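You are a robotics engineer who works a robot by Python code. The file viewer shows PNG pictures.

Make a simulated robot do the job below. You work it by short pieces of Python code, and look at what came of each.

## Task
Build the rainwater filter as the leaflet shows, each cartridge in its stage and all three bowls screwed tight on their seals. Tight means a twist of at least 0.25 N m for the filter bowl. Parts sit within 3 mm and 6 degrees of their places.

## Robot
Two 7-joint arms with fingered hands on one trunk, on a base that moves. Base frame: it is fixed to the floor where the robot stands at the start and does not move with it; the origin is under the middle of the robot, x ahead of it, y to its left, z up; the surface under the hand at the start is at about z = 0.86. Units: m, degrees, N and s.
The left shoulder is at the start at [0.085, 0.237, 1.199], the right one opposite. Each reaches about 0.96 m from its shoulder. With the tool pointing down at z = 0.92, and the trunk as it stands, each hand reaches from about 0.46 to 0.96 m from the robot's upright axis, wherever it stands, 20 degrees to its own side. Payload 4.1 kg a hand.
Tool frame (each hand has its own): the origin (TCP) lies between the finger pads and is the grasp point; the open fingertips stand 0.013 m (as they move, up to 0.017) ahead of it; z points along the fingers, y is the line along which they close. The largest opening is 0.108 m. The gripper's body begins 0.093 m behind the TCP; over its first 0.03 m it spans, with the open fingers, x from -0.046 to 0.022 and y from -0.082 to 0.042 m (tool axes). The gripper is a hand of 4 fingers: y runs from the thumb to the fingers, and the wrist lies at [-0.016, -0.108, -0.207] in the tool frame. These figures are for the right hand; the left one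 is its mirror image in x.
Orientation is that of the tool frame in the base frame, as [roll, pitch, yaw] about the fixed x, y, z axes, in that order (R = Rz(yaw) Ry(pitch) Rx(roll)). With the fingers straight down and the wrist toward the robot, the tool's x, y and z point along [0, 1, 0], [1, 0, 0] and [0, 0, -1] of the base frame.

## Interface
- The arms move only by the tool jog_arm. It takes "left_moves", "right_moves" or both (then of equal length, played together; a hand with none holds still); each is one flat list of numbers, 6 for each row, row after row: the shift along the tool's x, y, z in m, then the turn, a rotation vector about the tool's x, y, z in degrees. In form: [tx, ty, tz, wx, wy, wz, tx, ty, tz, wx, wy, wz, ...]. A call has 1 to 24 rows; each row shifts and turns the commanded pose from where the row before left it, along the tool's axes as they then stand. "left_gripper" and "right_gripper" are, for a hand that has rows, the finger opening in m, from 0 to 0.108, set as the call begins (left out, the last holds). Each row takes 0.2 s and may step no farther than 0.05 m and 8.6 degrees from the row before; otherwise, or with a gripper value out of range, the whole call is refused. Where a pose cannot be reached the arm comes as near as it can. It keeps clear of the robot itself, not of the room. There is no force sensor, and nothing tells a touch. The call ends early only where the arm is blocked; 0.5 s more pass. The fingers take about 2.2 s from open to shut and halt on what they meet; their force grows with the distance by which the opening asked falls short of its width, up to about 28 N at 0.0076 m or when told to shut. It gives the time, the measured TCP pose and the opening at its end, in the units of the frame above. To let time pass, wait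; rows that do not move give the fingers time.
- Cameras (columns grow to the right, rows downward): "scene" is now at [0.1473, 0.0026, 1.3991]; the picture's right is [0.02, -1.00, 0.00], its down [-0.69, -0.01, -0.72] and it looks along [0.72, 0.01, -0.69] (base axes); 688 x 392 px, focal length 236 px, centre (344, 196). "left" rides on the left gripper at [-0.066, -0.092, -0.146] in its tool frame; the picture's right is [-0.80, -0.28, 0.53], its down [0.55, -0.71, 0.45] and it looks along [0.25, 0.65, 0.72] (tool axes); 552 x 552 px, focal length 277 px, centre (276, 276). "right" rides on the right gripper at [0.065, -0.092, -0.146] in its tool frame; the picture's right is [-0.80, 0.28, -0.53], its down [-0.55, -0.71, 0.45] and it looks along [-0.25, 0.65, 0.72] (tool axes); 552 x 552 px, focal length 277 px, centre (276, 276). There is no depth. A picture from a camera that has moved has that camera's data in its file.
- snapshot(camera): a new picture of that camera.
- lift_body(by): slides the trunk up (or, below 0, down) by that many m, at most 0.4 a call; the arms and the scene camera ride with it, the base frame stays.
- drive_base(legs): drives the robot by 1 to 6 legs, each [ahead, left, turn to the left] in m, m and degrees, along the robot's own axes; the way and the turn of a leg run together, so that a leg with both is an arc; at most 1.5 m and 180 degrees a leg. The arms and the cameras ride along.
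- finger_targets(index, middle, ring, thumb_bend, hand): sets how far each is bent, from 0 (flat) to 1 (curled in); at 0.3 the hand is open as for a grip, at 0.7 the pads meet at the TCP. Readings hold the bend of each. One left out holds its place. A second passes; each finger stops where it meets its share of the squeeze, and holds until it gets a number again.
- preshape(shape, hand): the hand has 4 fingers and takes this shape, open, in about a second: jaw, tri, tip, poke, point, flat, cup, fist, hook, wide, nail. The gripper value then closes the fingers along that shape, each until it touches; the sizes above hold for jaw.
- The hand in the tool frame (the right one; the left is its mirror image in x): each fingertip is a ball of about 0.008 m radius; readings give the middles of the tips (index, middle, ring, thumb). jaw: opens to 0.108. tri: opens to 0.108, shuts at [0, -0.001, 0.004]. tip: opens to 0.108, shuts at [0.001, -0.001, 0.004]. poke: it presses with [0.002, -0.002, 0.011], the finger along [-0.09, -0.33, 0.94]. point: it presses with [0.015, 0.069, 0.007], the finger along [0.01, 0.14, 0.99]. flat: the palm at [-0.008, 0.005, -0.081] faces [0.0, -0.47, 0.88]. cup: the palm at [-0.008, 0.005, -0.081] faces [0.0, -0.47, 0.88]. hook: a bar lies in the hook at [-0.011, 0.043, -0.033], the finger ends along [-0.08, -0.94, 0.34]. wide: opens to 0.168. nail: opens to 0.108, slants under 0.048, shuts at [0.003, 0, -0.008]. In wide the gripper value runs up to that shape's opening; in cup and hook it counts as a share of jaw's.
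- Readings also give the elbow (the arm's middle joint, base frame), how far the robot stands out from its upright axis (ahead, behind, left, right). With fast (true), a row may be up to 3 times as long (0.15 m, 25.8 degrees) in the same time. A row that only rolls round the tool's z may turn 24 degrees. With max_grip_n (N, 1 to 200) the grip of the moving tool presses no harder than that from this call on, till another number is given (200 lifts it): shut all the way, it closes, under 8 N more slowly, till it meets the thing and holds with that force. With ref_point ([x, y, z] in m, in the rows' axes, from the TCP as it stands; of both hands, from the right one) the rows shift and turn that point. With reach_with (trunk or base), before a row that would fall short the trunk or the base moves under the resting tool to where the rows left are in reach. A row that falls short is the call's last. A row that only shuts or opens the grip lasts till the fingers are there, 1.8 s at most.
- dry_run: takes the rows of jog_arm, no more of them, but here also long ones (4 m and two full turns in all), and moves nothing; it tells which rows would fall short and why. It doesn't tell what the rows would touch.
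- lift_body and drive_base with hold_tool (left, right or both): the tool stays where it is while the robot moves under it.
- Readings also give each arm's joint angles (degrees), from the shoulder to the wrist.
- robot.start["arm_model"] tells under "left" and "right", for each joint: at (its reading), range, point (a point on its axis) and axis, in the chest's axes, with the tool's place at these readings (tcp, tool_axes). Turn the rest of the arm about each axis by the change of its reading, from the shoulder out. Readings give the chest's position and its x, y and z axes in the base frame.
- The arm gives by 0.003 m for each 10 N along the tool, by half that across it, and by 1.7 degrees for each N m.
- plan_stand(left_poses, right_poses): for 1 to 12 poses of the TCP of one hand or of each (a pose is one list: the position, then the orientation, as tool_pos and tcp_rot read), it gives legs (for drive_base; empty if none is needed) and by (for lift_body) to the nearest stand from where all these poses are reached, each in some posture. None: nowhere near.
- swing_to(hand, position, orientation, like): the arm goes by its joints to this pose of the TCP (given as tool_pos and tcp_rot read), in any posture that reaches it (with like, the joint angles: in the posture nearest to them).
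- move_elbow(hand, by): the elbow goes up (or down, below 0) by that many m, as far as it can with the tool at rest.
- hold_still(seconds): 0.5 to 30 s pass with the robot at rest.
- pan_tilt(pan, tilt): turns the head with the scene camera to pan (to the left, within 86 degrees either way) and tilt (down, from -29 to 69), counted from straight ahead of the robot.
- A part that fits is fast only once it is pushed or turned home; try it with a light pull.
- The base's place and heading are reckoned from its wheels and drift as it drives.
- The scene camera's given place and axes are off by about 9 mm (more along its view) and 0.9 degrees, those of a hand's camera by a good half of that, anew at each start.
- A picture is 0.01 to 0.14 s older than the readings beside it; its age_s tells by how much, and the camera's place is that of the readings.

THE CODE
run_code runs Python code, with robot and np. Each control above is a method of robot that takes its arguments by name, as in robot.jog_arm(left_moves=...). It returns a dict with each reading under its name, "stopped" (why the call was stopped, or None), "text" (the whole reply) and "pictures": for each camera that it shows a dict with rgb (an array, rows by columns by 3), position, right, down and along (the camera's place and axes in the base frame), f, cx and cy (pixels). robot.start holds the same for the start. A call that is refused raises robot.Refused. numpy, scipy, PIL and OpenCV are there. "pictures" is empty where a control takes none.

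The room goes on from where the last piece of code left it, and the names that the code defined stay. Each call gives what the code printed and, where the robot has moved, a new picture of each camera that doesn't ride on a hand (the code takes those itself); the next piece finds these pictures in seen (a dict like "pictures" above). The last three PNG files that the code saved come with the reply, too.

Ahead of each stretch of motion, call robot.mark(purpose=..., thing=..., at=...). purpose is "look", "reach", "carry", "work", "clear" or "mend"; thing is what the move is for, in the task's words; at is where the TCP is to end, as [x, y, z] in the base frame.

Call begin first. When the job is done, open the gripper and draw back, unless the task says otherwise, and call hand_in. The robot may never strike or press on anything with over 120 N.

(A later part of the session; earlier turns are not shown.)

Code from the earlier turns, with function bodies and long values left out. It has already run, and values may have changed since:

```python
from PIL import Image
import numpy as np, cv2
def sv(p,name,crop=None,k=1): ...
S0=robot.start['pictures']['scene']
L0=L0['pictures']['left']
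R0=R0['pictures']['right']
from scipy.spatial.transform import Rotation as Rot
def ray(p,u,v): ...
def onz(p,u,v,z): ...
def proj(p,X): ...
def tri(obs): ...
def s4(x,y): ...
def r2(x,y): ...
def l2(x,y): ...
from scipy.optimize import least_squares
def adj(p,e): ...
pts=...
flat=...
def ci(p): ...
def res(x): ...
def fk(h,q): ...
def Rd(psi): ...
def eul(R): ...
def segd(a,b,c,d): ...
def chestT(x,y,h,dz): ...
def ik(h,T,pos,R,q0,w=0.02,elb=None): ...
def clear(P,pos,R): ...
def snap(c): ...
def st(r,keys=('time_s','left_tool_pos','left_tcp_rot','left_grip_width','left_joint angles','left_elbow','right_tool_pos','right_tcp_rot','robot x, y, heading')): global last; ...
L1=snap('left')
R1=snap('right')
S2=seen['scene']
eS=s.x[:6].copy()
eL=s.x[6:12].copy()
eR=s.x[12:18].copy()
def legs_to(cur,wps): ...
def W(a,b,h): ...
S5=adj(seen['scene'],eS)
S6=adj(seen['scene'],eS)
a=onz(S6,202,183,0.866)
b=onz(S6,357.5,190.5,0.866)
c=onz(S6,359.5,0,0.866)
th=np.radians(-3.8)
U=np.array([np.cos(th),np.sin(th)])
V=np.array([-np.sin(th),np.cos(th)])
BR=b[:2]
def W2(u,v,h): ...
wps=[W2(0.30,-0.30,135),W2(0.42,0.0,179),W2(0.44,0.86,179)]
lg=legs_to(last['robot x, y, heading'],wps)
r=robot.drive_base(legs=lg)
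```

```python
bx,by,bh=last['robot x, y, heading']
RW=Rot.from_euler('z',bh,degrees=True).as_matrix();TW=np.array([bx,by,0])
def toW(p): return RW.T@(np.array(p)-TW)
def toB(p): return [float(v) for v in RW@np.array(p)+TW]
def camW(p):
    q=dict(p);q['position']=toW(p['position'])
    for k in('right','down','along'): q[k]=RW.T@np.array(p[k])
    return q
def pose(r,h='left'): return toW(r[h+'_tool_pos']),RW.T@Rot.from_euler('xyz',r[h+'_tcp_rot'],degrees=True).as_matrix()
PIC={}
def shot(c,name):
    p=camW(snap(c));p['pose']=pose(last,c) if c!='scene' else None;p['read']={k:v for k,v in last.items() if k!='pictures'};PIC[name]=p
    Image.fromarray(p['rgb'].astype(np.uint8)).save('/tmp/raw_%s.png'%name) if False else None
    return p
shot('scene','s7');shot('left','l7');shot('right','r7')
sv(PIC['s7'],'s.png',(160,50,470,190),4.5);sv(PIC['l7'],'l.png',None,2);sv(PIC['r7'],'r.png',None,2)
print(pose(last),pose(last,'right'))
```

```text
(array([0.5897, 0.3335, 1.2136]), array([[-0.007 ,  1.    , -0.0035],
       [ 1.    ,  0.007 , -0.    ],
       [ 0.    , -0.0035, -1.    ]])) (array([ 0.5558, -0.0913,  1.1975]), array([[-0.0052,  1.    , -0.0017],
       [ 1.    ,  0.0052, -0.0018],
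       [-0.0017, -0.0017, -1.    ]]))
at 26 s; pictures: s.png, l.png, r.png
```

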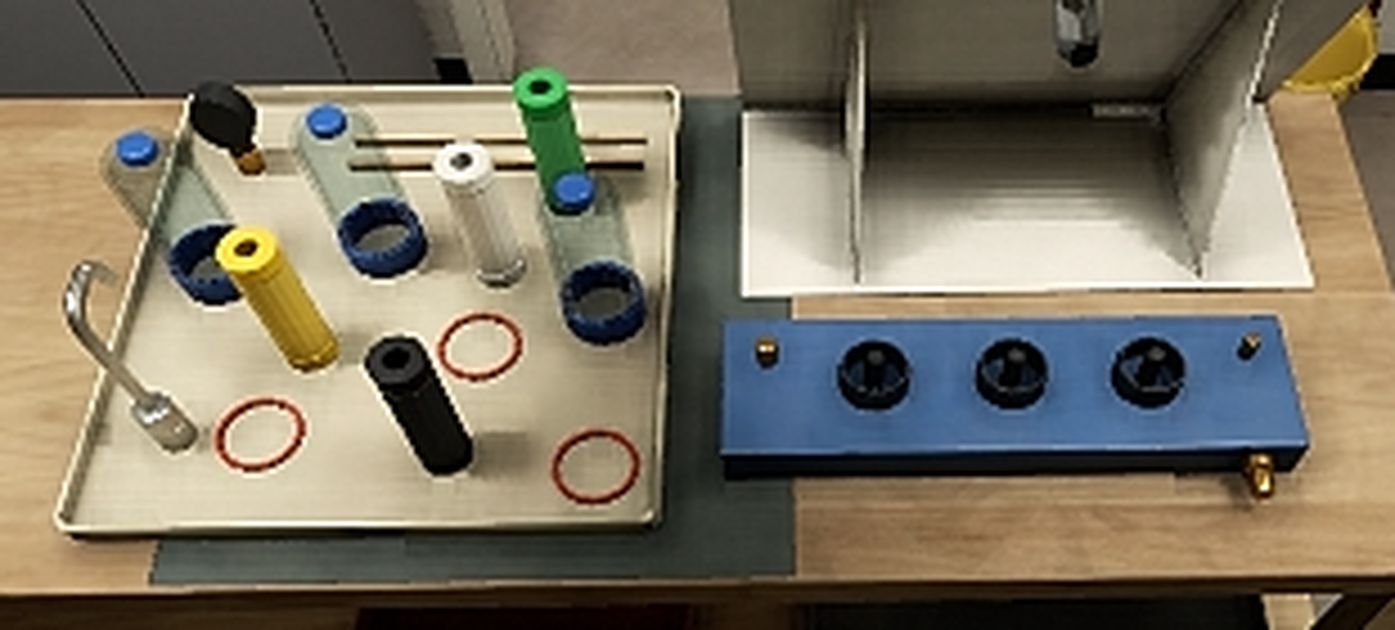

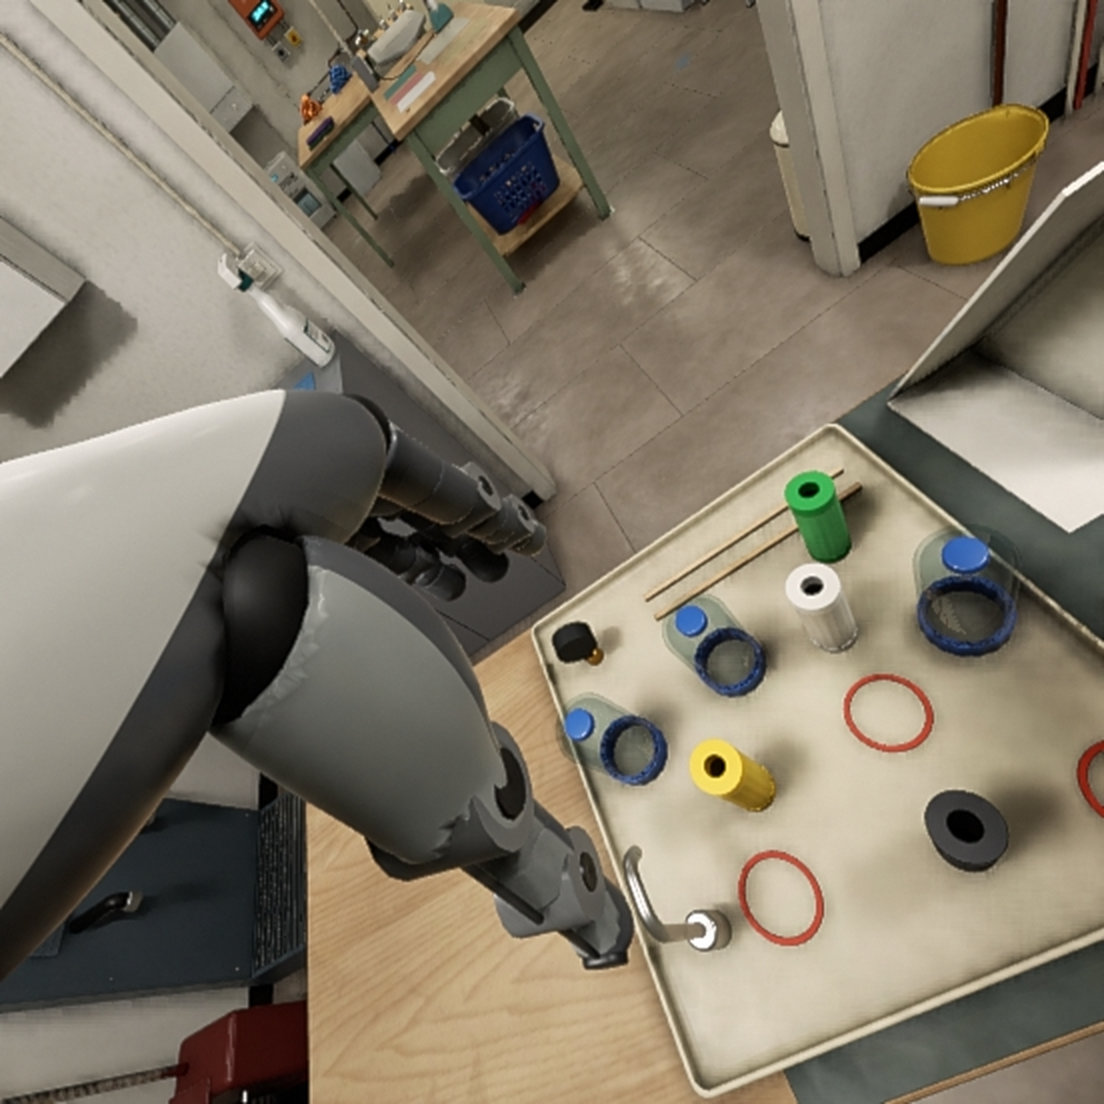

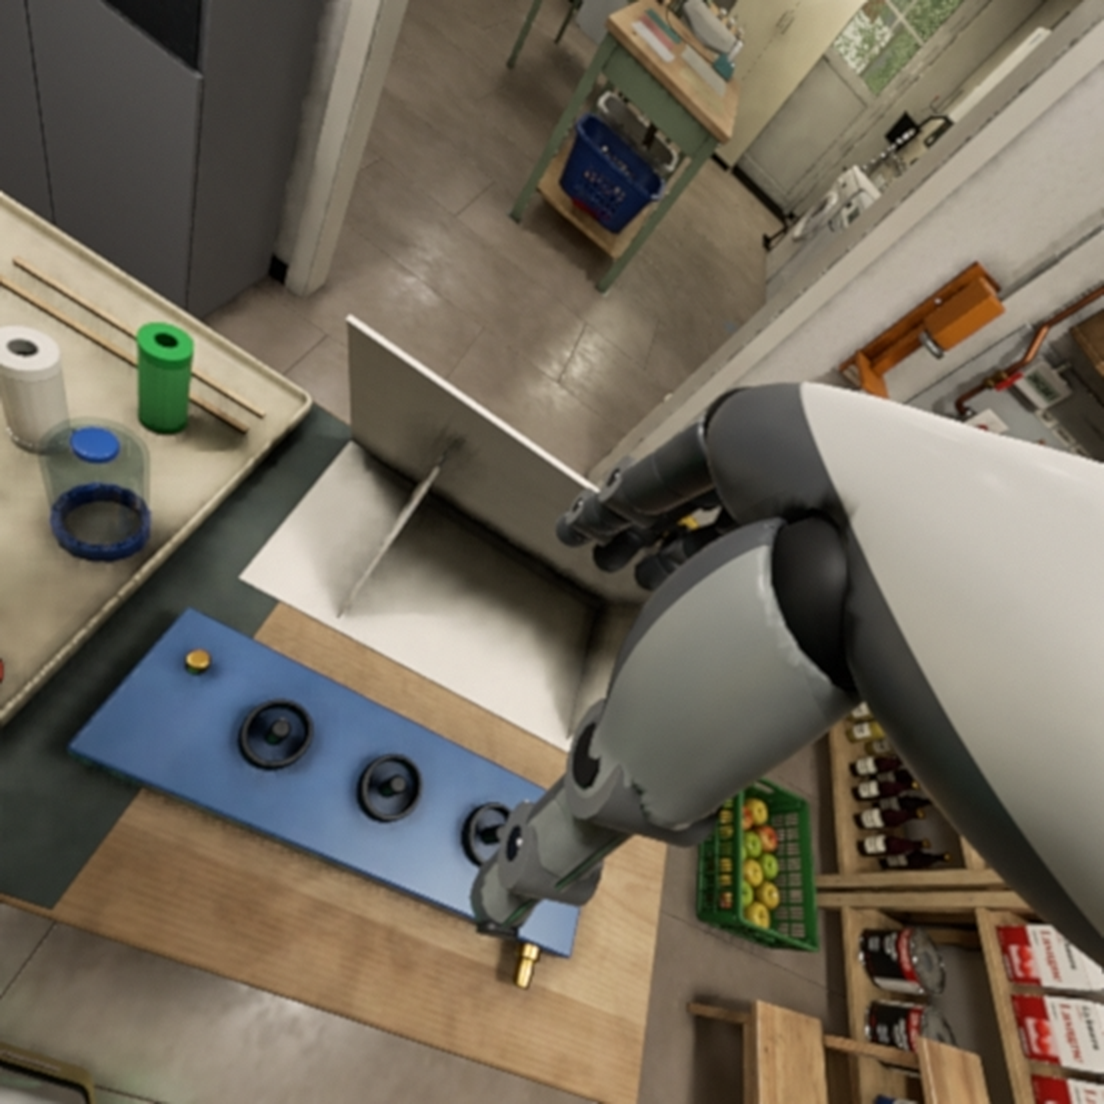

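```python
def S_(x,y): return ('s7',160+x/4.5,50+y/4.5)
def L_(x,y): return ('l7',x/2,y/2)
def R_(x,y): return ('r7',x/2,y/2)
for n,p,c in [('S0',S0,'scene'),('L0',L0,'left'),('R0',R0,'right'),('L1',L1,'left'),('R1',R1,'right'),('S2',S2,'scene')]:
    q=dict(p);q['cam']=c;PIC[n]=q
OBS={}
for n,o in pts.items(): OBS['f_'+n]=[(['S0','L0','R0'][ci(p)],u,v) for p,u,v in o]
OBS['f_green'].append(('R1',157/2,608/2));OBS['f_white'].append(('R1',299/2,579/2));OBS['f_black']+= [('R1',441/2,475/2),('L1',1047/2,277/2)];OBS['f_yellow'].append(('R1',485/2,614/2))
OBS['f_bowlA']+=[('R1',252/2,460/2),('L1',1012/2,438/2)];OBS['f_bowlB']+=[('R1',386/2,668/2)];OBS['f_ring1']+=[('R1',332.5/2,453.5/2),('L1',906/2,419/2)];OBS['f_lefTR']+=[('L1',884/2,434/2)];OBS['f_lefBR']+=[('L1',1067/2,854/2)];OBS['f_lefBL']+=[('L1',508/2,992/2)]
OBS.update(green=[S_(540,87),L_(809,490),R_(167,340)],white=[S_(461,161),L_(812,586),R_(24,348)],yellow=[S_(245,249),L_(715,766)],black=[S_(396,358),L_(965,826)],
 bowlA=[S_(574,188),L_(965,554),R_(95,444)],bowlB=[S_(326,120),L_(691,620)],bowlC=[S_(137,147),L_(579,724)],
 ring1=[S_(596,466)],ring2=[S_(480,346),L_(888.5,712.5)],ring3=[S_(260,434),L_(781,898)],
 stub=[S_(766,347),R_(197,659)],pin3=[S_(875,357),R_(281,728)],pin2=[S_(1015,356),R_(396,784)],pin1=[S_(1156,355)],stubg=[S_(1252,341)],
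 mc1=[S_(724,321),R_(190,609)],mc2=[S_(721,455),R_(70,748)],mc3=[S_(1309,446),R_(569,955)],mc4=[S_(1280,316)],
 foot1=[S_(741,297),L_(1070,531),R_(240,578)],foot2=[S_(742,113),L_(889,404),R_(353,441)],mat1=[S_(795,575),R_(53,909)],mat2=[S_(150,584)],
 stk=[S_(643,166),L_(860,486),R_(247,430)],stk2=[S_(646,142),L_(843,470),R_(263,414)],stk3=[S_(350,166),L_(656,616)],stk4=[S_(356,143),L_(647,599),R_(14,261)])
ZC={'f_'+k:('t',v) for k,v in flat.items()}
ZC.update(ring1=('t',0.004),ring2=('t',0.004),ring3=('t',0.004),foot1=('t',0.002),foot2=('t',0.002),mat1=('t',0),mat2=('t',0),pin1=('pin2',0),stubg=('stub',0),mc4=('mc3',0),mc2=('mc1',0),mc3=('mc1',0),pin3=('pin2',0),stk=('t',0.006),stk2=('t',0.006),stk3=('t',0.006),stk4=('t',0.006))
E={'scene':eS,'left':eL,'right':eR}
def C(n): return adj(PIC[n],E[PIC[n]['cam']])
def ba(show=True):
    global ZT,PT
    nm=list(OBS);X0=[]
    for n in nm:
        o=[(C(k),u,v) for k,u,v in OBS[n]]
        X0.append(tri(o)[0] if len(o)>1 else onz(*o[0],0.88))
    cs=['scene','left','right']
    def res(x):
        Es={c:x[6*i:6*i+6] for i,c in enumerate(cs)};Cs={k:adj(p,Es[p['cam']]) for k,p in PIC.items()};X=dict(zip(nm,x[19:].reshape(-1,3)));r=[]
        for n in nm:
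            for k,u,v in OBS[n]: r+=list((proj(Cs[k],X[n])-[u,v])/0.6)
            if n in ZC:
                a,dz=ZC[n];r.append((X[n][2]-(x[18] if a=='t' else X[a][2])-dz)/0.0015)
        for i in range(3):
            k=1 if i==0 else 0.55
            r+=list(x[6*i:6*i+3]/(np.radians(0.6)*k))+list(x[6*i+3:6*i+6]/(0.006*k))
        r.append((x[18]-0.86)/0.01)
        return np.array(r)
    s=least_squares(res,np.r_[E['scene'],E['left'],E['right'],0.86,np.ravel(X0)],loss='soft_l1',x_scale=0.01)
    for i,c in enumerate(cs): E[c]=s.x[6*i:6*i+6]
    ZT=s.x[18];PT=dict(zip(nm,s.x[19:].reshape(-1,3)))
    print(s.cost,len(s.fun),E,ZT)
    if show:
        for n in nm:
            if not n.startswith('f_'): print(n,PT[n],[round(float(np.linalg.norm(proj(C(k),PT[n])-[u,v])),1) for k,u,v in OBS[n]])
ba()
```

```text
49.66671561979794 306 {'scene': array([ 0.0024,  0.0091, -0.0171,  0.0109, -0.0039,  0.0053]), 'left': array([ 0.004 ,  0.0015, -0.0115, -0.0002, -0.0009,  0.0105]), 'right': array([ 0.0048,  0.005 , -0.0016, -0.0024,  0.0003,  0.0022])} 0.862216890385952
green [0.7658 0.1883 0.9595] [0.2, 0.0, 0.1]
white [0.6953 0.2299 0.959 ] [0.4, 0.1, 0.2]
yellow [0.6161 0.3501 0.9605] [0.0, 0.0]
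black [0.5338 0.2428 0.962 ] [0.3, 0.1]
bowlA [0.6556 0.1498 0.9759] [0.4, 0.5, 1.0]
bowlB [0.7122 0.3151 0.9741] [0.1, 0.1]
bowlC [0.6837 0.4287 0.9739] [0.5, 0.2]
ring1 [0.5271 0.1426 0.8662] [0.0]
ring2 [0.6216 0.2328 0.8668] [0.6, 0.1]
ring3 [0.5432 0.368  0.8668] [0.7, 0.1]
stub [0.5911 0.0313 0.9122] [0.2, 0.1]
pin3 [ 0.5735 -0.0392  0.9266] [0.1, 0.1]
pin2 [ 0.5759 -0.1267  0.9267] [0.4, 0.2]
pin1 [ 0.5801 -0.2178  0.9267] [0.0]
stubg [ 0.6058 -0.2882  0.9122] [0.0]
mc1 [0.6233 0.0593 0.8974] [0.6, 0.2]
mc2 [0.5179 0.0555 0.8971] [0.5, 0.1]
mc3 [ 0.5325 -0.3182  0.8976] [0.7, 0.3]
mc4 [ 0.6407 -0.3181  0.8976] [0.0]
foot1 [0.6775 0.0535 0.8641] [0.3, 0.8, 0.5]
foot2 [0.8663 0.0619 0.8637] [0.4, 0.5, 1.0]
mat1 [0.4486 0.009  0.8627] [0.6, 0.1]
mat2 [0.4338 0.4138 0.8622] [0.0]
stk [0.8012 0.1348 0.8682] [0.5, 0.2, 0.4]
stk2 [0.8259 0.1354 0.8684] [0.4, 0.3, 1.0]
stk3 [0.7929 0.357  0.868 ] [0.4, 0.2]
stk4 [0.8158 0.3573 0.8682] [0.1, 0.0, 0.1]
at 26 s; pictures: none, as the robot has not moved
```

```python
from PIL import ImageDraw
def ortho(n,c,z,half=0.04,px=600,grid=0.01,circ=()):
    p=C(n) if isinstance(n,str) else n
    g=(np.arange(px)+0.5)/px*2*half-half
    X=np.stack([c[0]-g[:,None]+0*g[None,:],c[1]-g[None,:]+0*g[:,None],np.full((px,px),z)],-1)
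    uv=proj(p,X).astype(np.float32)-0.5
    im=cv2.remap(p['rgb'].astype(np.uint8),uv[...,0],uv[...,1],cv2.INTER_CUBIC)
    im=Image.fromarray(im);d=ImageDraw.Draw(im)
    k=px/2/half
    if grid:
        for t in np.arange(-int(half/grid),int(half/grid)+1)*grid:
            for t2 in np.arange(-int(half/grid),int(half/grid)+1)*grid:
                x,y=px/2+t*k,px/2+t2*k;d.line([x-3,y,x+3,y],fill=(0,255,0));d.line([x,y-3,x,y+3],fill=(0,255,0))
    for r_ in circ: d.ellipse([px/2-r_*k,px/2-r_*k,px/2+r_*k,px/2+r_*k],outline=(0,255,255))
    return im
def tile(ims,name,cols=None,gamma=1):
    cols=cols or len(ims);w=max(i.width for i in ims);h=max(i.height for i in ims)
    T=Image.new('RGB',(w*cols,h*((len(ims)+cols-1)//cols)))
    for i,im in enumerate(ims): T.paste(im,(w*(i%cols),h*(i//cols)))
    if gamma!=1: T=T.point(lambda v:int(255*(v/255)**gamma))
    T.save(name)
def redpts(p):
    a=p['rgb'].astype(float);sc=(a[...,0]-np.maximum(a[...,1],a[...,2]))/(a[...,0]+15)
    return sc
def ringfit(n,c,z,rad=0.04,thr=0.38):
    p=C(n);sc=redpts(p);v,u=np.nonzero(sc>thr)
    P=np.array([onz(p,a+.5,b+.5,z) for a,b in zip(u,v)])[:,:2];d=np.linalg.norm(P-c[:2],axis=1);P=P[(d<rad)&(d>0.012)]
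    s=least_squares(lambda x:np.linalg.norm(P-x[:2],axis=1)-x[2],[*c[:2],0.026],loss='soft_l1',f_scale=0.002)
    return s.x,len(P),s.fun.std()
for k in('ring1','ring2','ring3'):
    for n in('s7','l7'): print(k,n,ringfit(n,PT[k],0.8662))
tile([ortho('l7',PT['ring2'],0.8662),ortho('l7',PT['ring3'],0.8662),ortho('r7',PT['pin3'],0.915),ortho('r7',PT['pin2'],0.915)],'o.png',2,0.7)
tile([Image.fromarray(R0['rgb'][75:130,35:100]).resize((910,770),Image.BICUBIC)],'o2.png',1,0.5)
tile([Image.fromarray(PIC['s7']['rgb'][115:150,320:450]).resize((1430,385),Image.BICUBIC)],'o3.png',1,0.6)
```

```text
ring1 s7 (array([0.5262, 0.1424, 0.0267]), 65, np.float64(0.0011705247099291455))
ring1 l7 (array([0.5235, 0.14  , 0.0281]), 201, np.float64(0.0013450842530587648))
ring2 s7 (array([0.6237, 0.2333, 0.0265]), 47, np.float64(0.0010501310908574526))
ring2 l7 (array([0.6224, 0.2334, 0.0268]), 335, np.float64(0.0011120133208983585))
ring3 s7 (array([0.5457, 0.3685, 0.0265]), 68, np.float64(0.001343307011782957))
ring3 l7 (array([0.5441, 0.3686, 0.0266]), 383, np.float64(0.0011285865821294644))
at 26 s; pictures: o.png, o2.png, o3.png
```

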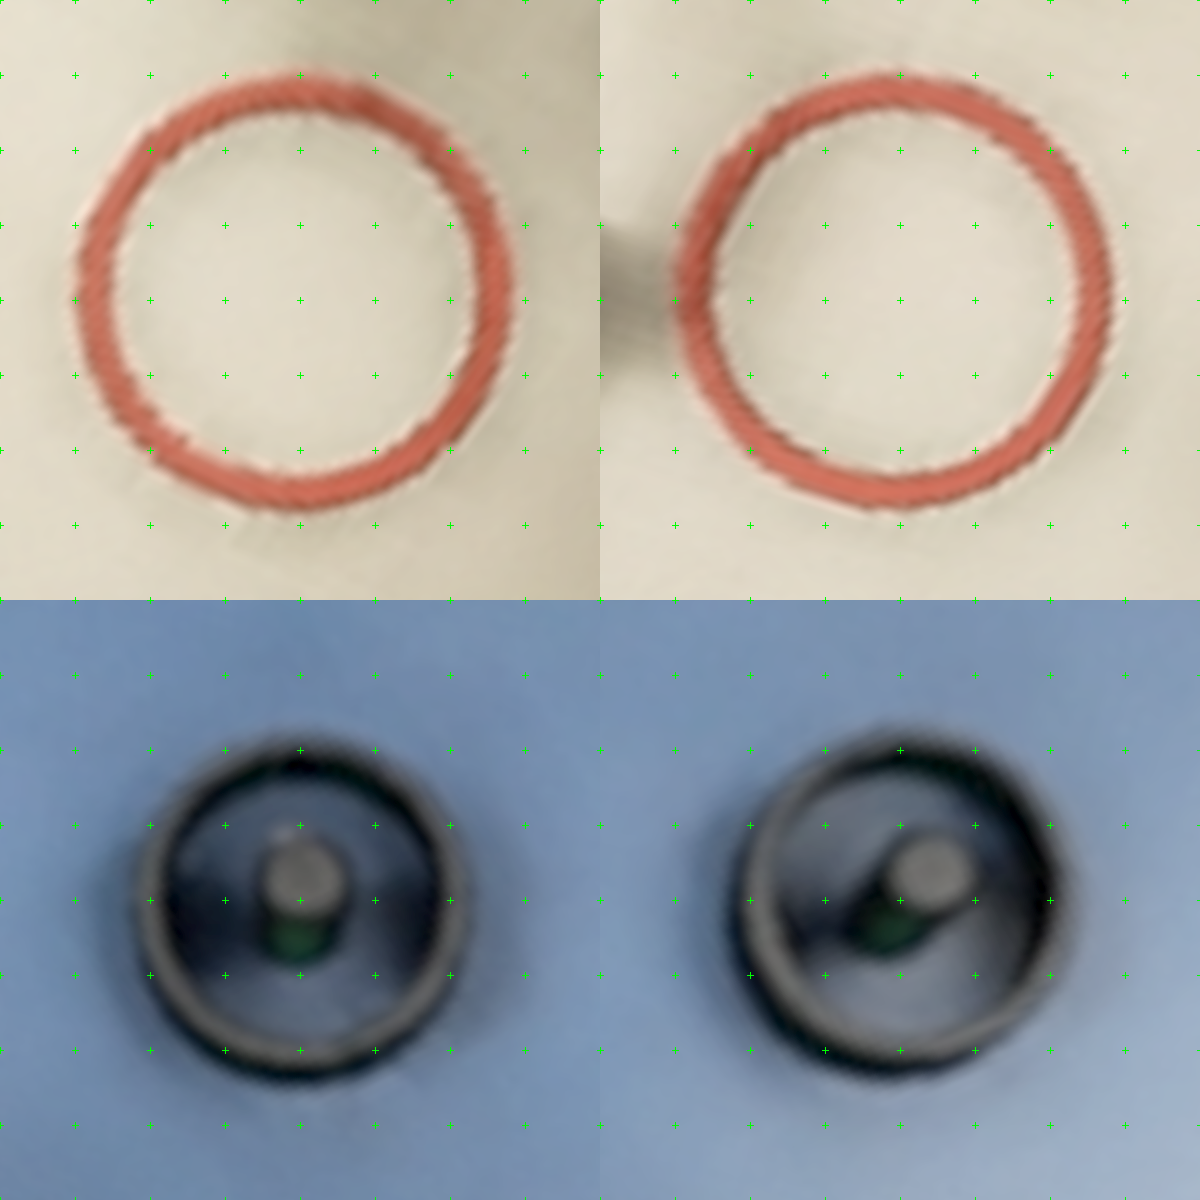

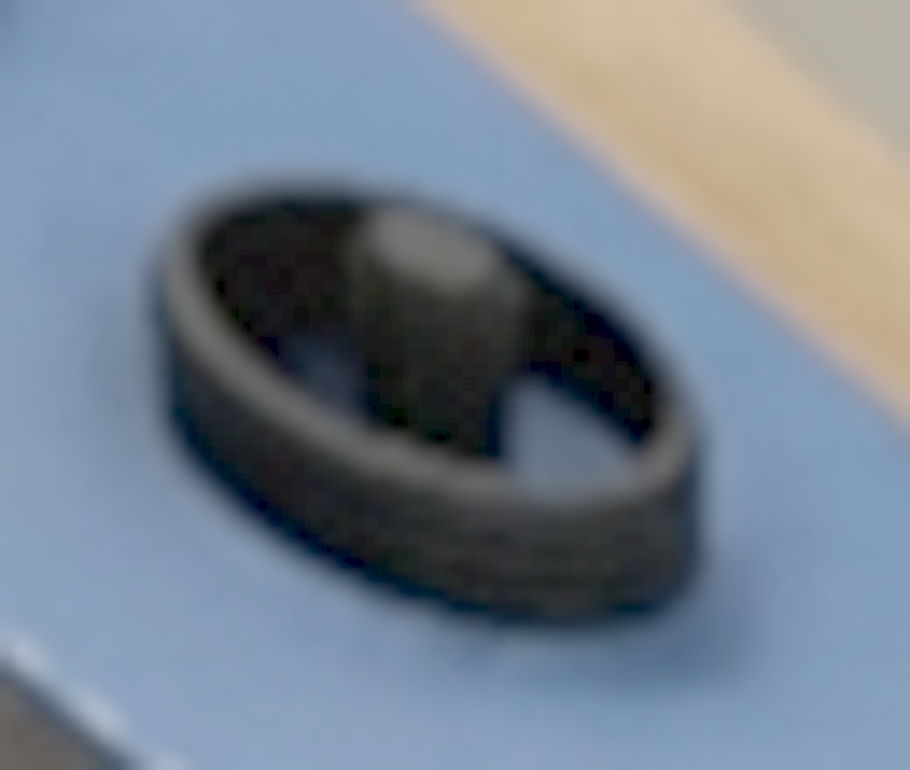

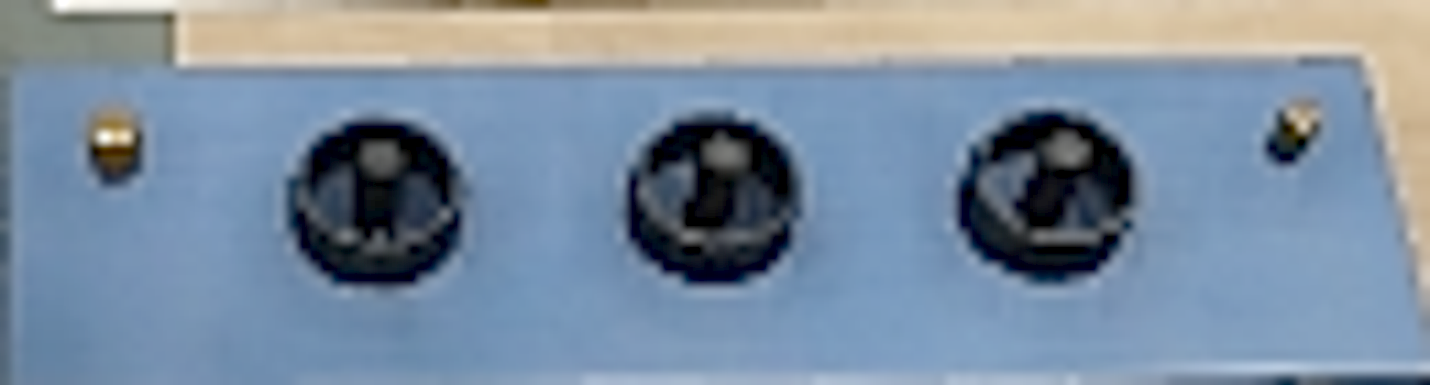

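```python
tile([Image.fromarray(PIC['l7']['rgb'][410:490,300:380]).resize((720,720),Image.BICUBIC),Image.fromarray(PIC['s7']['rgb'][100:160,160:220]).resize((720,720),Image.BICUBIC)],'o.png')
tile([Image.fromarray(PIC['l7']['rgb'][300:340,270:310]).resize((720,720),Image.BICUBIC),Image.fromarray(PIC['s7']['rgb'][60:100,190:230]).resize((720,720),Image.BICUBIC)],'o2.png',gamma=0.6)
def T_(*o): return tri([(C(k),u,v) for k,u,v in o])
print('tapbase',T_(S_(150,406),L_(703,931)),'tip',T_(S_(108,275),L_(633,853)),'gauge',T_(S_(222,112),L_(574,641)))
tile([Image.fromarray(S0['rgb'][80:185,110:230]).resize((840,735),Image.BICUBIC),Image.fromarray(S0['rgb'][95:200,340:440]).resize((700,735),Image.BICUBIC)],'o3.png',gamma=0.8)
```

```text
tapbase (array([0.5401, 0.4202, 0.9024]), [0.0001, 0.0001]) tip (array([0.5896, 0.4252, 0.9636]), [0.0006, 0.0006]) gauge (array([0.7891, 0.4309, 0.9142]), [0.0007, 0.0007])
at 26 s; pictures: o.png, o2.png, o3.png
```

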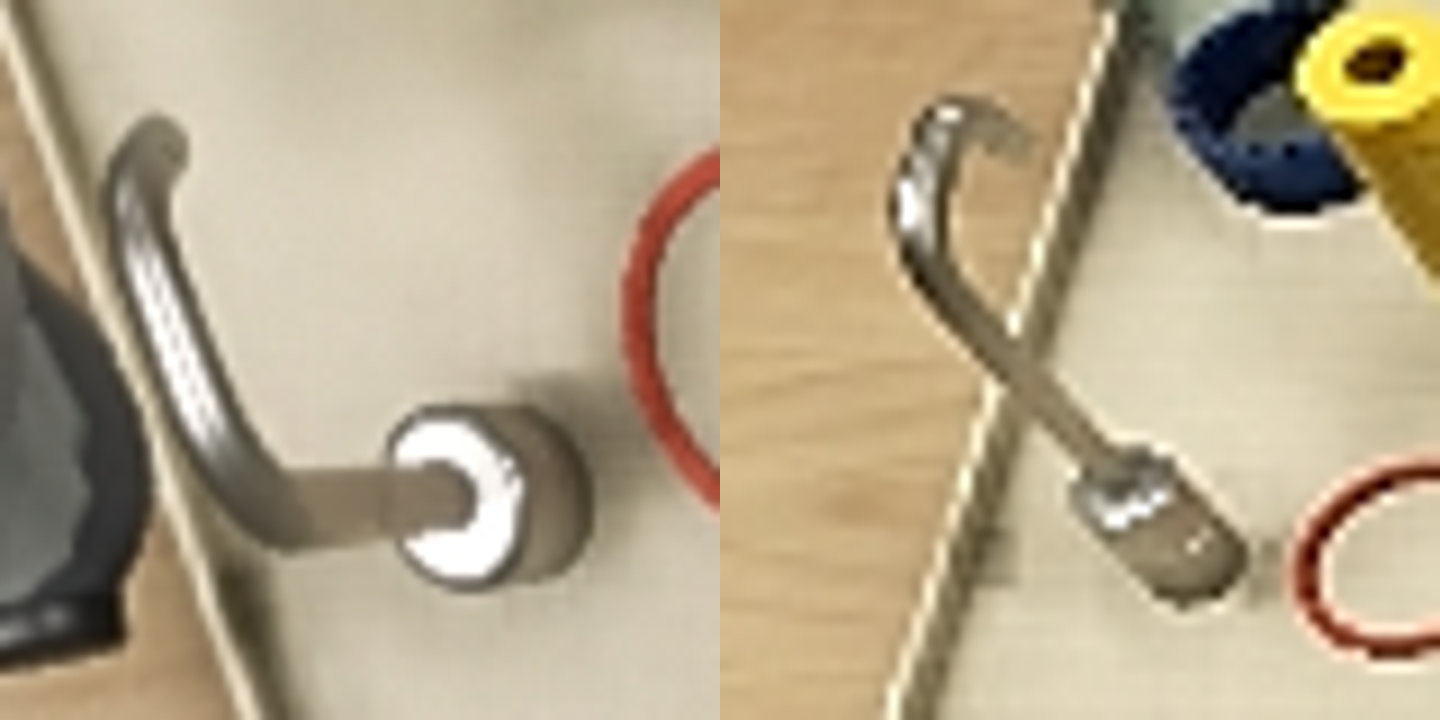

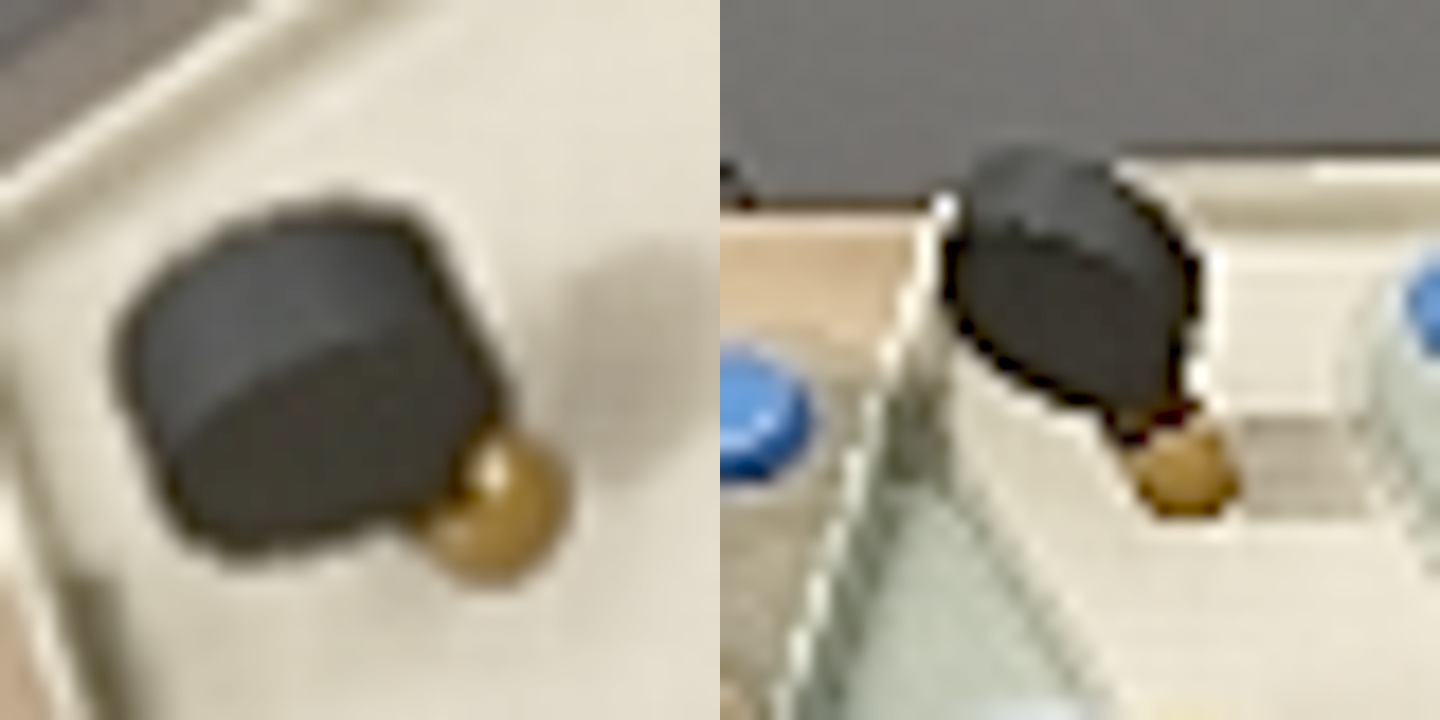

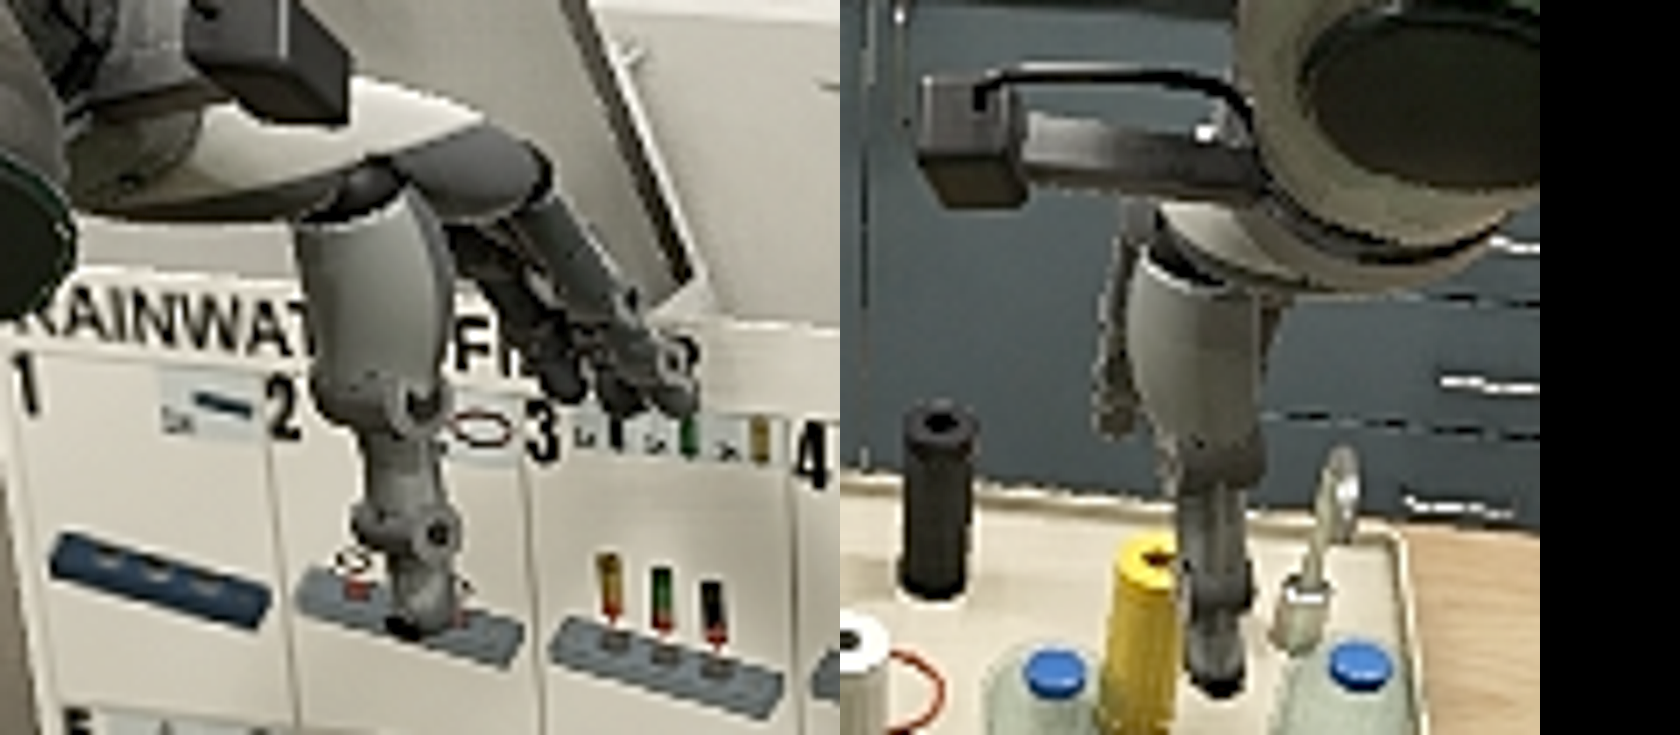

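```python
p0=np.array(robot.start['left_tool_pos']);Rl0=Rot.from_euler('xyz',robot.start['left_tcp_rot'],degrees=True).as_matrix()
def H_(a,b):
    X,e=T_(('S0',110+a[0]/7,80+a[1]/7),('L0',b[0]/2,b[1]/2));return Rl0.T@(X-p0),e
for n,a,b in [('iDIP',(683,353),(523,513)),('iPIP',(633,298),(485,486)),('iMCP',(545,178),(385,425)),('tIP',(438,535),(588,873)),('tMCP',(415,403),(510,790)),('tbase',(365,190),(265,610)),('ttip',(403,628),(605,962)),('mtip',(618,405),(487,565))]:
    print(n,H_(a,b))
im=Image.fromarray(L0['rgb']).resize((1104,1104),Image.BICUBIC);d=ImageDraw.Draw(im)
for t in robot.start['left_fingertips']:
    X=p0+Rl0@np.array(t)
    for p,col in((L0,(255,0,0)),(C('L0'),(0,255,0))):
        u,v=proj(p,X)*2;rr=0.008*277*2/((X-p['position'])@p['along']);d.ellipse([u-rr,v-rr,u+rr,v+rr],outline=col)
tile([im.crop((380,440,620,680)).resize((720,720),Image.BICUBIC),im.crop((470,780,710,1020)).resize((720,720),Image.BICUBIC)],'o.png',gamma=0.7)
```

```text
iDIP (array([-0.0153,  0.0536, -0.012 ]), [0.0016, 0.0016])
iPIP (array([-0.0164,  0.0416, -0.0386]), [0.0002, 0.0002])
iMCP (array([-0.0204,  0.0191, -0.0852]), [0.0005, 0.0005])
tIP (array([-0.0014, -0.0586, -0.0176]), [0.0011, 0.0011])
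tMCP (array([-0.0089, -0.0499, -0.0537]), [0.0018, 0.0018])
tbase (array([-0.0142, -0.0376, -0.1055]), [0.0012, 0.0012])
ttip (array([ 0.0122, -0.0718,  0.005 ]), [0.001, 0.001])
mtip (array([0.0168, 0.062 , 0.0105]), [0.0015, 0.0015])
at 26 s; pictures: o.png
```

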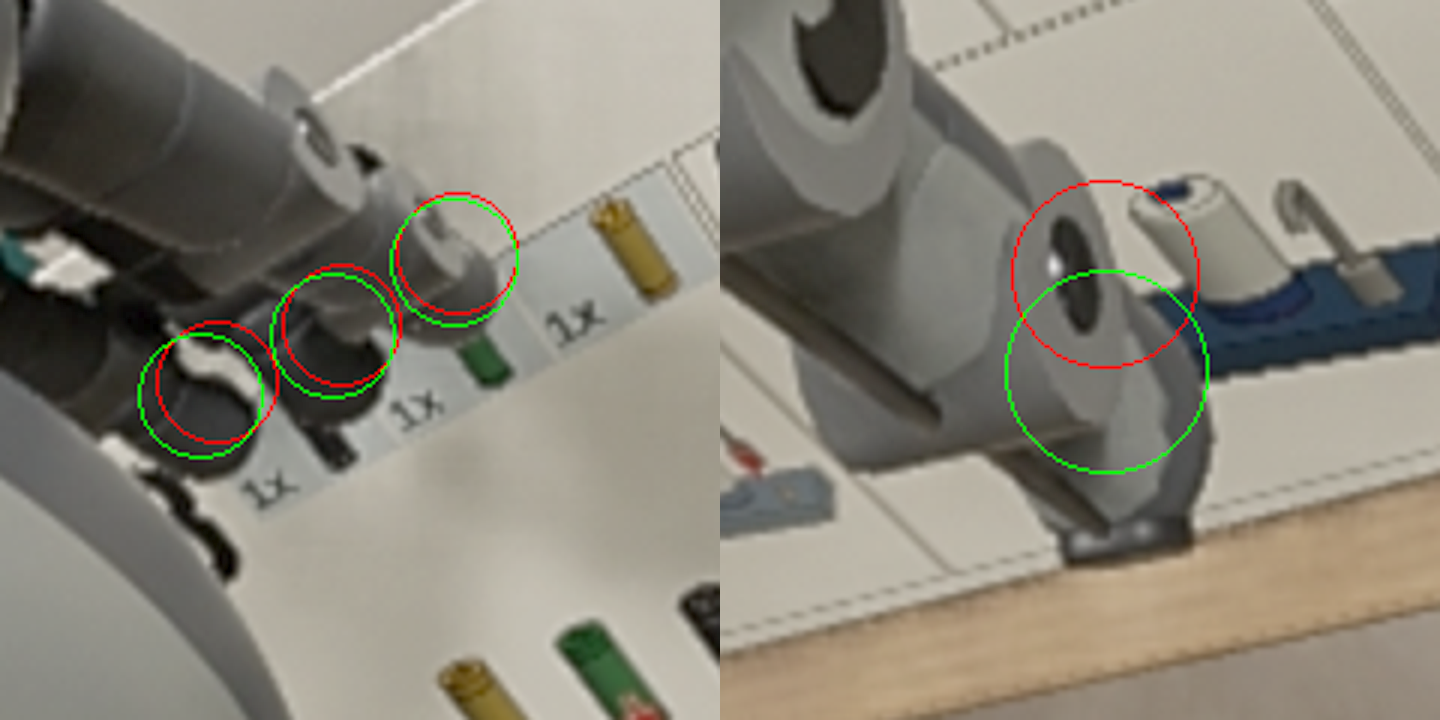

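```python
print('rim corners',T_(S_(678,89),L_(835,425),R_(311,398)),T_(S_(58,521),L_(704,1092)),T_(S_(192,93),L_(535,628)))
tile([ortho('s7',PT['ring1'],0.864,0.07,700),ortho('s7',PT['ring1'],0.878,0.07,700),ortho('l7',PT['ring1'],0.864,0.07,700),ortho('r7',PT['ring1'],0.864,0.07,700)],'o.png',2)
def handpts(op,ringy=None):
    ty=op/2+0.0075;S=[]
    def cap(a,ra,b,rb,n=6):
        for t in np.linspace(0,1,n): S.append([*(np.array(a)*(1-t)+np.array(b)*t),ra*(1-t)+rb*t])
    for x,dz in((-0.009,0),(0.0096,0),(0.028,-0.004)):
        y=ty if (dz==0 or ringy is None) else ringy
        pip=(x,0.019+0.55*(y-0.019)+0.006,-0.04)
        cap((x,0.019,-0.085),0.014,pip,0.01);cap(pip,0.01,(x,y,0.007+dz),0.008)
    m=(0.004,-0.5*(0.037+ty)-0.003,-0.052)
    cap((0.003,-0.037,-0.10),0.021,m,0.015);cap(m,0.015,(0.004,-ty,0.005),0.009)
    for x in(-0.012,0.012,0.036):
        for y in np.linspace(-0.055,0.02,5): S.append([x,y,-0.108,0.015])
        for y in np.linspace(-0.075,0.0,5): S.append([x,y,-0.13,0.018])
    S.append([-0.066,-0.092,-0.146,0.028])
    return np.array(S)
OB={'yellow':(0.616,0.350,0.017,0.961),'black':(0.534,0.243,0.017,0.961),'white':(0.695,0.230,0.017,0.961),'green':(0.766,0.188,0.017,0.961),
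 'bowlA':(0.656,0.150,0.030,0.976),'bowlB':(0.712,0.315,0.030,0.976),'bowlC':(0.684,0.429,0.030,0.976),'tapb':(0.540,0.420,0.012,0.903),'gauge':(0.789,0.431,0.024,0.94)}
for i,t in enumerate(np.linspace(0,1,6)): OB['tap%d'%i]=(0.540+0.05*t,0.420+0.005*t,0.005,0.99)
def clr(pos,R,op,skip=(),ringy=None):
    H=handpts(op,ringy);P=pos+H[:,:3]@R.T;best=(9,None)
    for n,(x,y,r,zt) in OB.items():
        if any(n.startswith(k) for k in skip): continue
        dr=np.linalg.norm(P[:,:2]-[x,y],axis=1)-r;dz=P[:,2]-zt
        d=np.where(dz>0,np.hypot(np.maximum(dr,0),dz),dr)-H[:,3]
        if d.min()<best[0]: best=(round(float(d.min()),4),n)
    return best
for k in('ring1','ring2','ring3'):
    print(k,[(ps,*clr(np.array([*PT[k][:2],0.879]),Rd(ps),0.066)) for ps in range(-120,91,15)])
```

```text
rim corners (array([0.8685, 0.1136, 0.8799]), [0.0017, 0.0019, 0.0014]) (array([0.4639, 0.4648, 0.8864]), [0.0003, 0.0003]) (array([0.8488, 0.4825, 0.8824]), [0.0017, 0.0017])
ring1 [(-120, 0.0254, 'black'), (-105, 0.0228, 'black'), (-90, 0.0237, 'black'), (-75, 0.02, 'black'), (-60, 0.0166, 'black'), (-45, 0.0207, 'black'), (-30, 0.0311, 'black'), (-15, 0.0377, 'black'), (0, 0.0393, 'black'), (15, 0.0357, 'black'), (30, 0.0318, 'black'), (45, 0.027, 'black'), (60, 0.0275, 'black'), (75, 0.034, 'black'), (90, 0.035, 'black')]
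ring2 [(-120, 0.0066, 'bowlA'), (-105, 0.0025, 'bowlA'), (-90, 0.0047, 'bowlA'), (-75, 0.0104, 'bowlA'), (-60, 0.0069, 'white'), (-45, 0.0007, 'white'), (-30, 0.0003, 'white'), (-15, 0.0068, 'white'), (0, 0.0085, 'white'), (15, 0.0073, 'white'), (30, 0.0117, 'black'), (45, 0.0156, 'black'), (60, 0.0162, 'bowlA'), (75, 0.0041, 'bowlA'), (90, -0.0026, 'bowlA')]
ring3 [(-120, -0.0195, 'tap2'), (-105, -0.0149, 'tap3'), (-90, -0.0187, 'tap4'), (-75, -0.0157, 'tap0'), (-60, -0.0141, 'tap2'), (-45, -0.0168, 'tap0'), (-30, -0.0095, 'tap0'), (-15, -0.0066, 'tap0'), (0, -0.0034, 'tap0'), (15, -0.0066, 'tap1'), (30, -0.0089, 'tap0'), (45, -0.0095, 'tapb'), (60, -0.017, 'tapb'), (75, -0.0087, 'tapb'), (90, -0.0068, 'tapb')]
at 26 s; pictures: o.png
```

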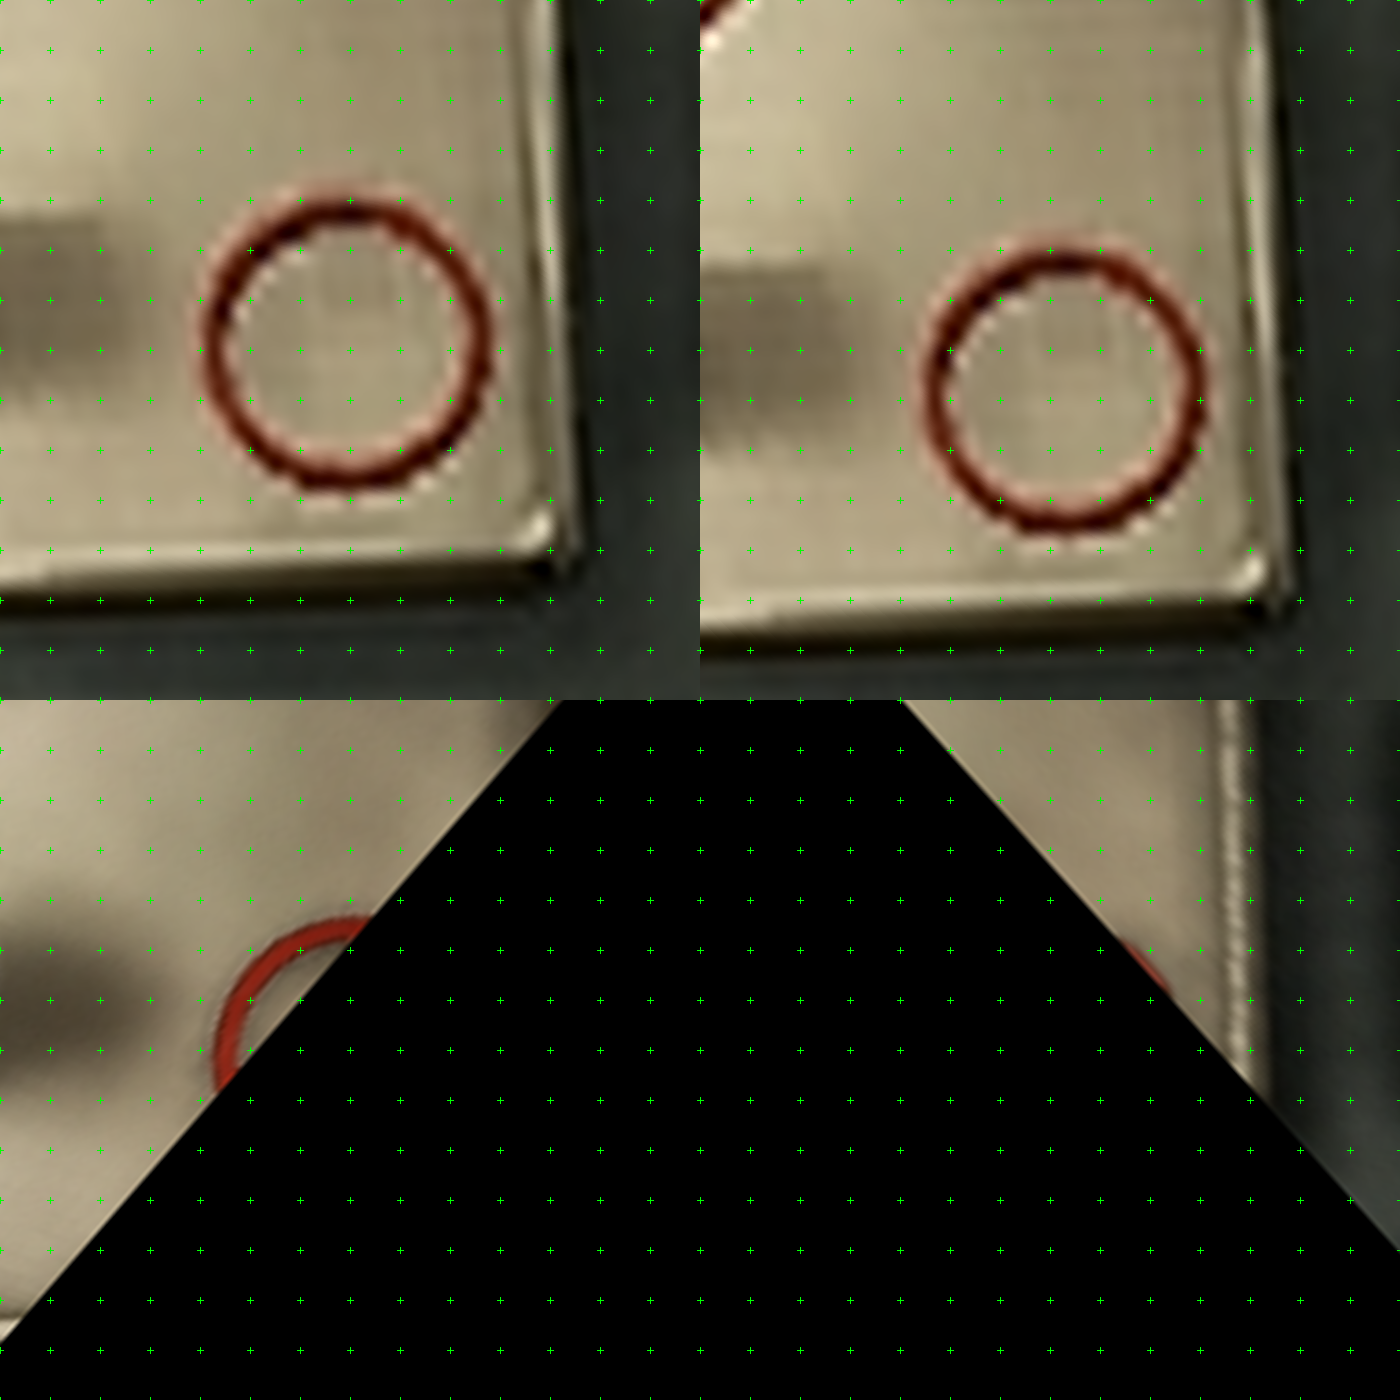

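```python
from scipy.spatial.transform import Slerp
def rows_for(p0,R0_,wps,v=0.04,w=7.0,blend=0.02,ease=2.0):
    # wps: [(pos,R)], corners rounded; speed v m / w deg per row, eased at both ends
    P=[np.array(p0,float)]+[np.array(p,float) for p,_ in wps];Rs=Rot.from_matrix([R0_]+[R for _,R in wps])
    vs=v if isinstance(v,(list,tuple)) else [v]*len(wps)
    L=[max(np.linalg.norm(P[i+1]-P[i])/vs[i],np.degrees((Rs[i].inv()*Rs[i+1]).magnitude())/w,1e-4) for i in range(len(wps))]
    S=np.r_[0,np.cumsum(L)];tot=S[-1];sl=Slerp(S,Rs)
    def at(s):
        s=float(np.clip(s,0,tot));h=min(0.6 if blend else 0,s,tot-s);ss=s+np.linspace(-h,h,7)
        return np.array([np.interp(ss,S,[p[k] for p in P]).mean() for k in range(3)]),sl([s])[0]
    e=min(ease,tot);n=max(1,int(np.ceil(tot+e-1e-6)));T=tot+e
    def prof(t):
        if e==0: return t
        if t<e: return t*t/2/e
        if t>T-e: return tot-(T-t)**2/2/e
        return t-e/2
    rows=[];pp,Rp=P[0],Rs[0]
    for i in range(1,n+1):
        p,R=at(prof(T*i/n)) if i<n else (P[-1],Rs[-1])
        rows.append([*Rp.inv().apply(p-pp),*np.degrees((Rp.inv()*R).as_rotvec())]);pp,Rp=p,R
    return np.array(rows)
def tips(r=None): return np.array((r or last)['left_fingertips'])
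def rep(r,tgt=None):
    global last
    last=r;p,R=pose(r)
    e=Rot.from_matrix(R).as_euler('xyz',degrees=True)
    print('t',r['time_s'],'stop',r['stopped'],'p',p,'rpy',e.round(1),'grip',r['left_grip_width'],'q',r['left_joint angles'],'elb',toW(r['left_elbow']).round(3),
      *(['err',((p-tgt[0])*1000).round(1),np.degrees(Rot.from_matrix(R@tgt[1].T).as_rotvec()).round(2)] if tgt else []))
def go(wps,grip=None,n=None,start=None,pre=0,post=0,dry=False,**k):
    global CMD
    p,R=start or pose(last)
    rows=rows_for(p,R,wps,**k);rows=np.vstack([np.zeros((pre,6)),rows,np.zeros((post,6))])
    if dry: print(robot.dry_run(left_moves=[float(x) for x in rows[:24].ravel()])['text']);return rows
    for i in range(0,len(rows),24):
        kw=dict(left_moves=[float(x) for x in rows[i:i+24].ravel()])
        if i==0 and grip is not None: kw['left_gripper']=float(grip)
        if i==0 and n is not None: kw['max_grip_n']=n
        r=robot.jog_arm(**kw)
        if r['stopped']: break
    CMD=(np.array(wps[-1][0],float),wps[-1][1]);rep(r,CMD);return r
def grip(g,n=None,rows=1):
    kw=dict(left_moves=[0.0]*6*rows,left_gripper=float(g))
    if n is not None: kw['max_grip_n']=n
    r=robot.jog_arm(**kw);rep(r,CMD);print(tips(),r['left_bend']);return r
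def mark(pu,th_,at): robot.mark(purpose=pu,thing=th_,at=toB(at))
mark('reach','seal ring',[0.553,0.14,0.875])
r=robot.preshape(shape='nail',hand='left');rep(r);print(tips())
go([([0.548,0.14,0.985],Rd(-10))],grip=0.015);print(tips())
shot('left','l8');sv(PIC['l8'],'l.png',None,2)
shot('right','r8');sv(PIC['r8'],'r.png',None,2)
```

```text
t 26.5 stop None p [0.5894 0.3338 1.214 ] rpy [-179.8    0.    90.4] grip 0.1039 q [44.8, 65.1, -15.5, 128.9, 62.8, -101.3, 53.8] elb [0.29  0.551 1.222]
[[ 0.      0.0599  0.0028]
 [ 0.0098 -0.0042 -0.0464]
 [ 0.0278 -0.0072 -0.0562]
 [ 0.007  -0.0608  0.0021]]
t 29.6 stop None p [0.5472 0.1401 0.9846] rpy [179.8   0.3  79.8] grip 0.0155 q [35.7, 43.9, -50.6, 133.4, 24.6, -91.9, 63.8] elb [0.304 0.464 1.074] err [-0.8  0.1 -0.4] [-0.33 -0.14 -0.2 ]
[[-0.0021  0.0147 -0.0086]
 [ 0.0106 -0.0042 -0.0511]
 [ 0.0275 -0.0078 -0.0593]
 [-0.0004 -0.0156 -0.0092]]
at 30 s; pictures: scene, l.png, r.png
```

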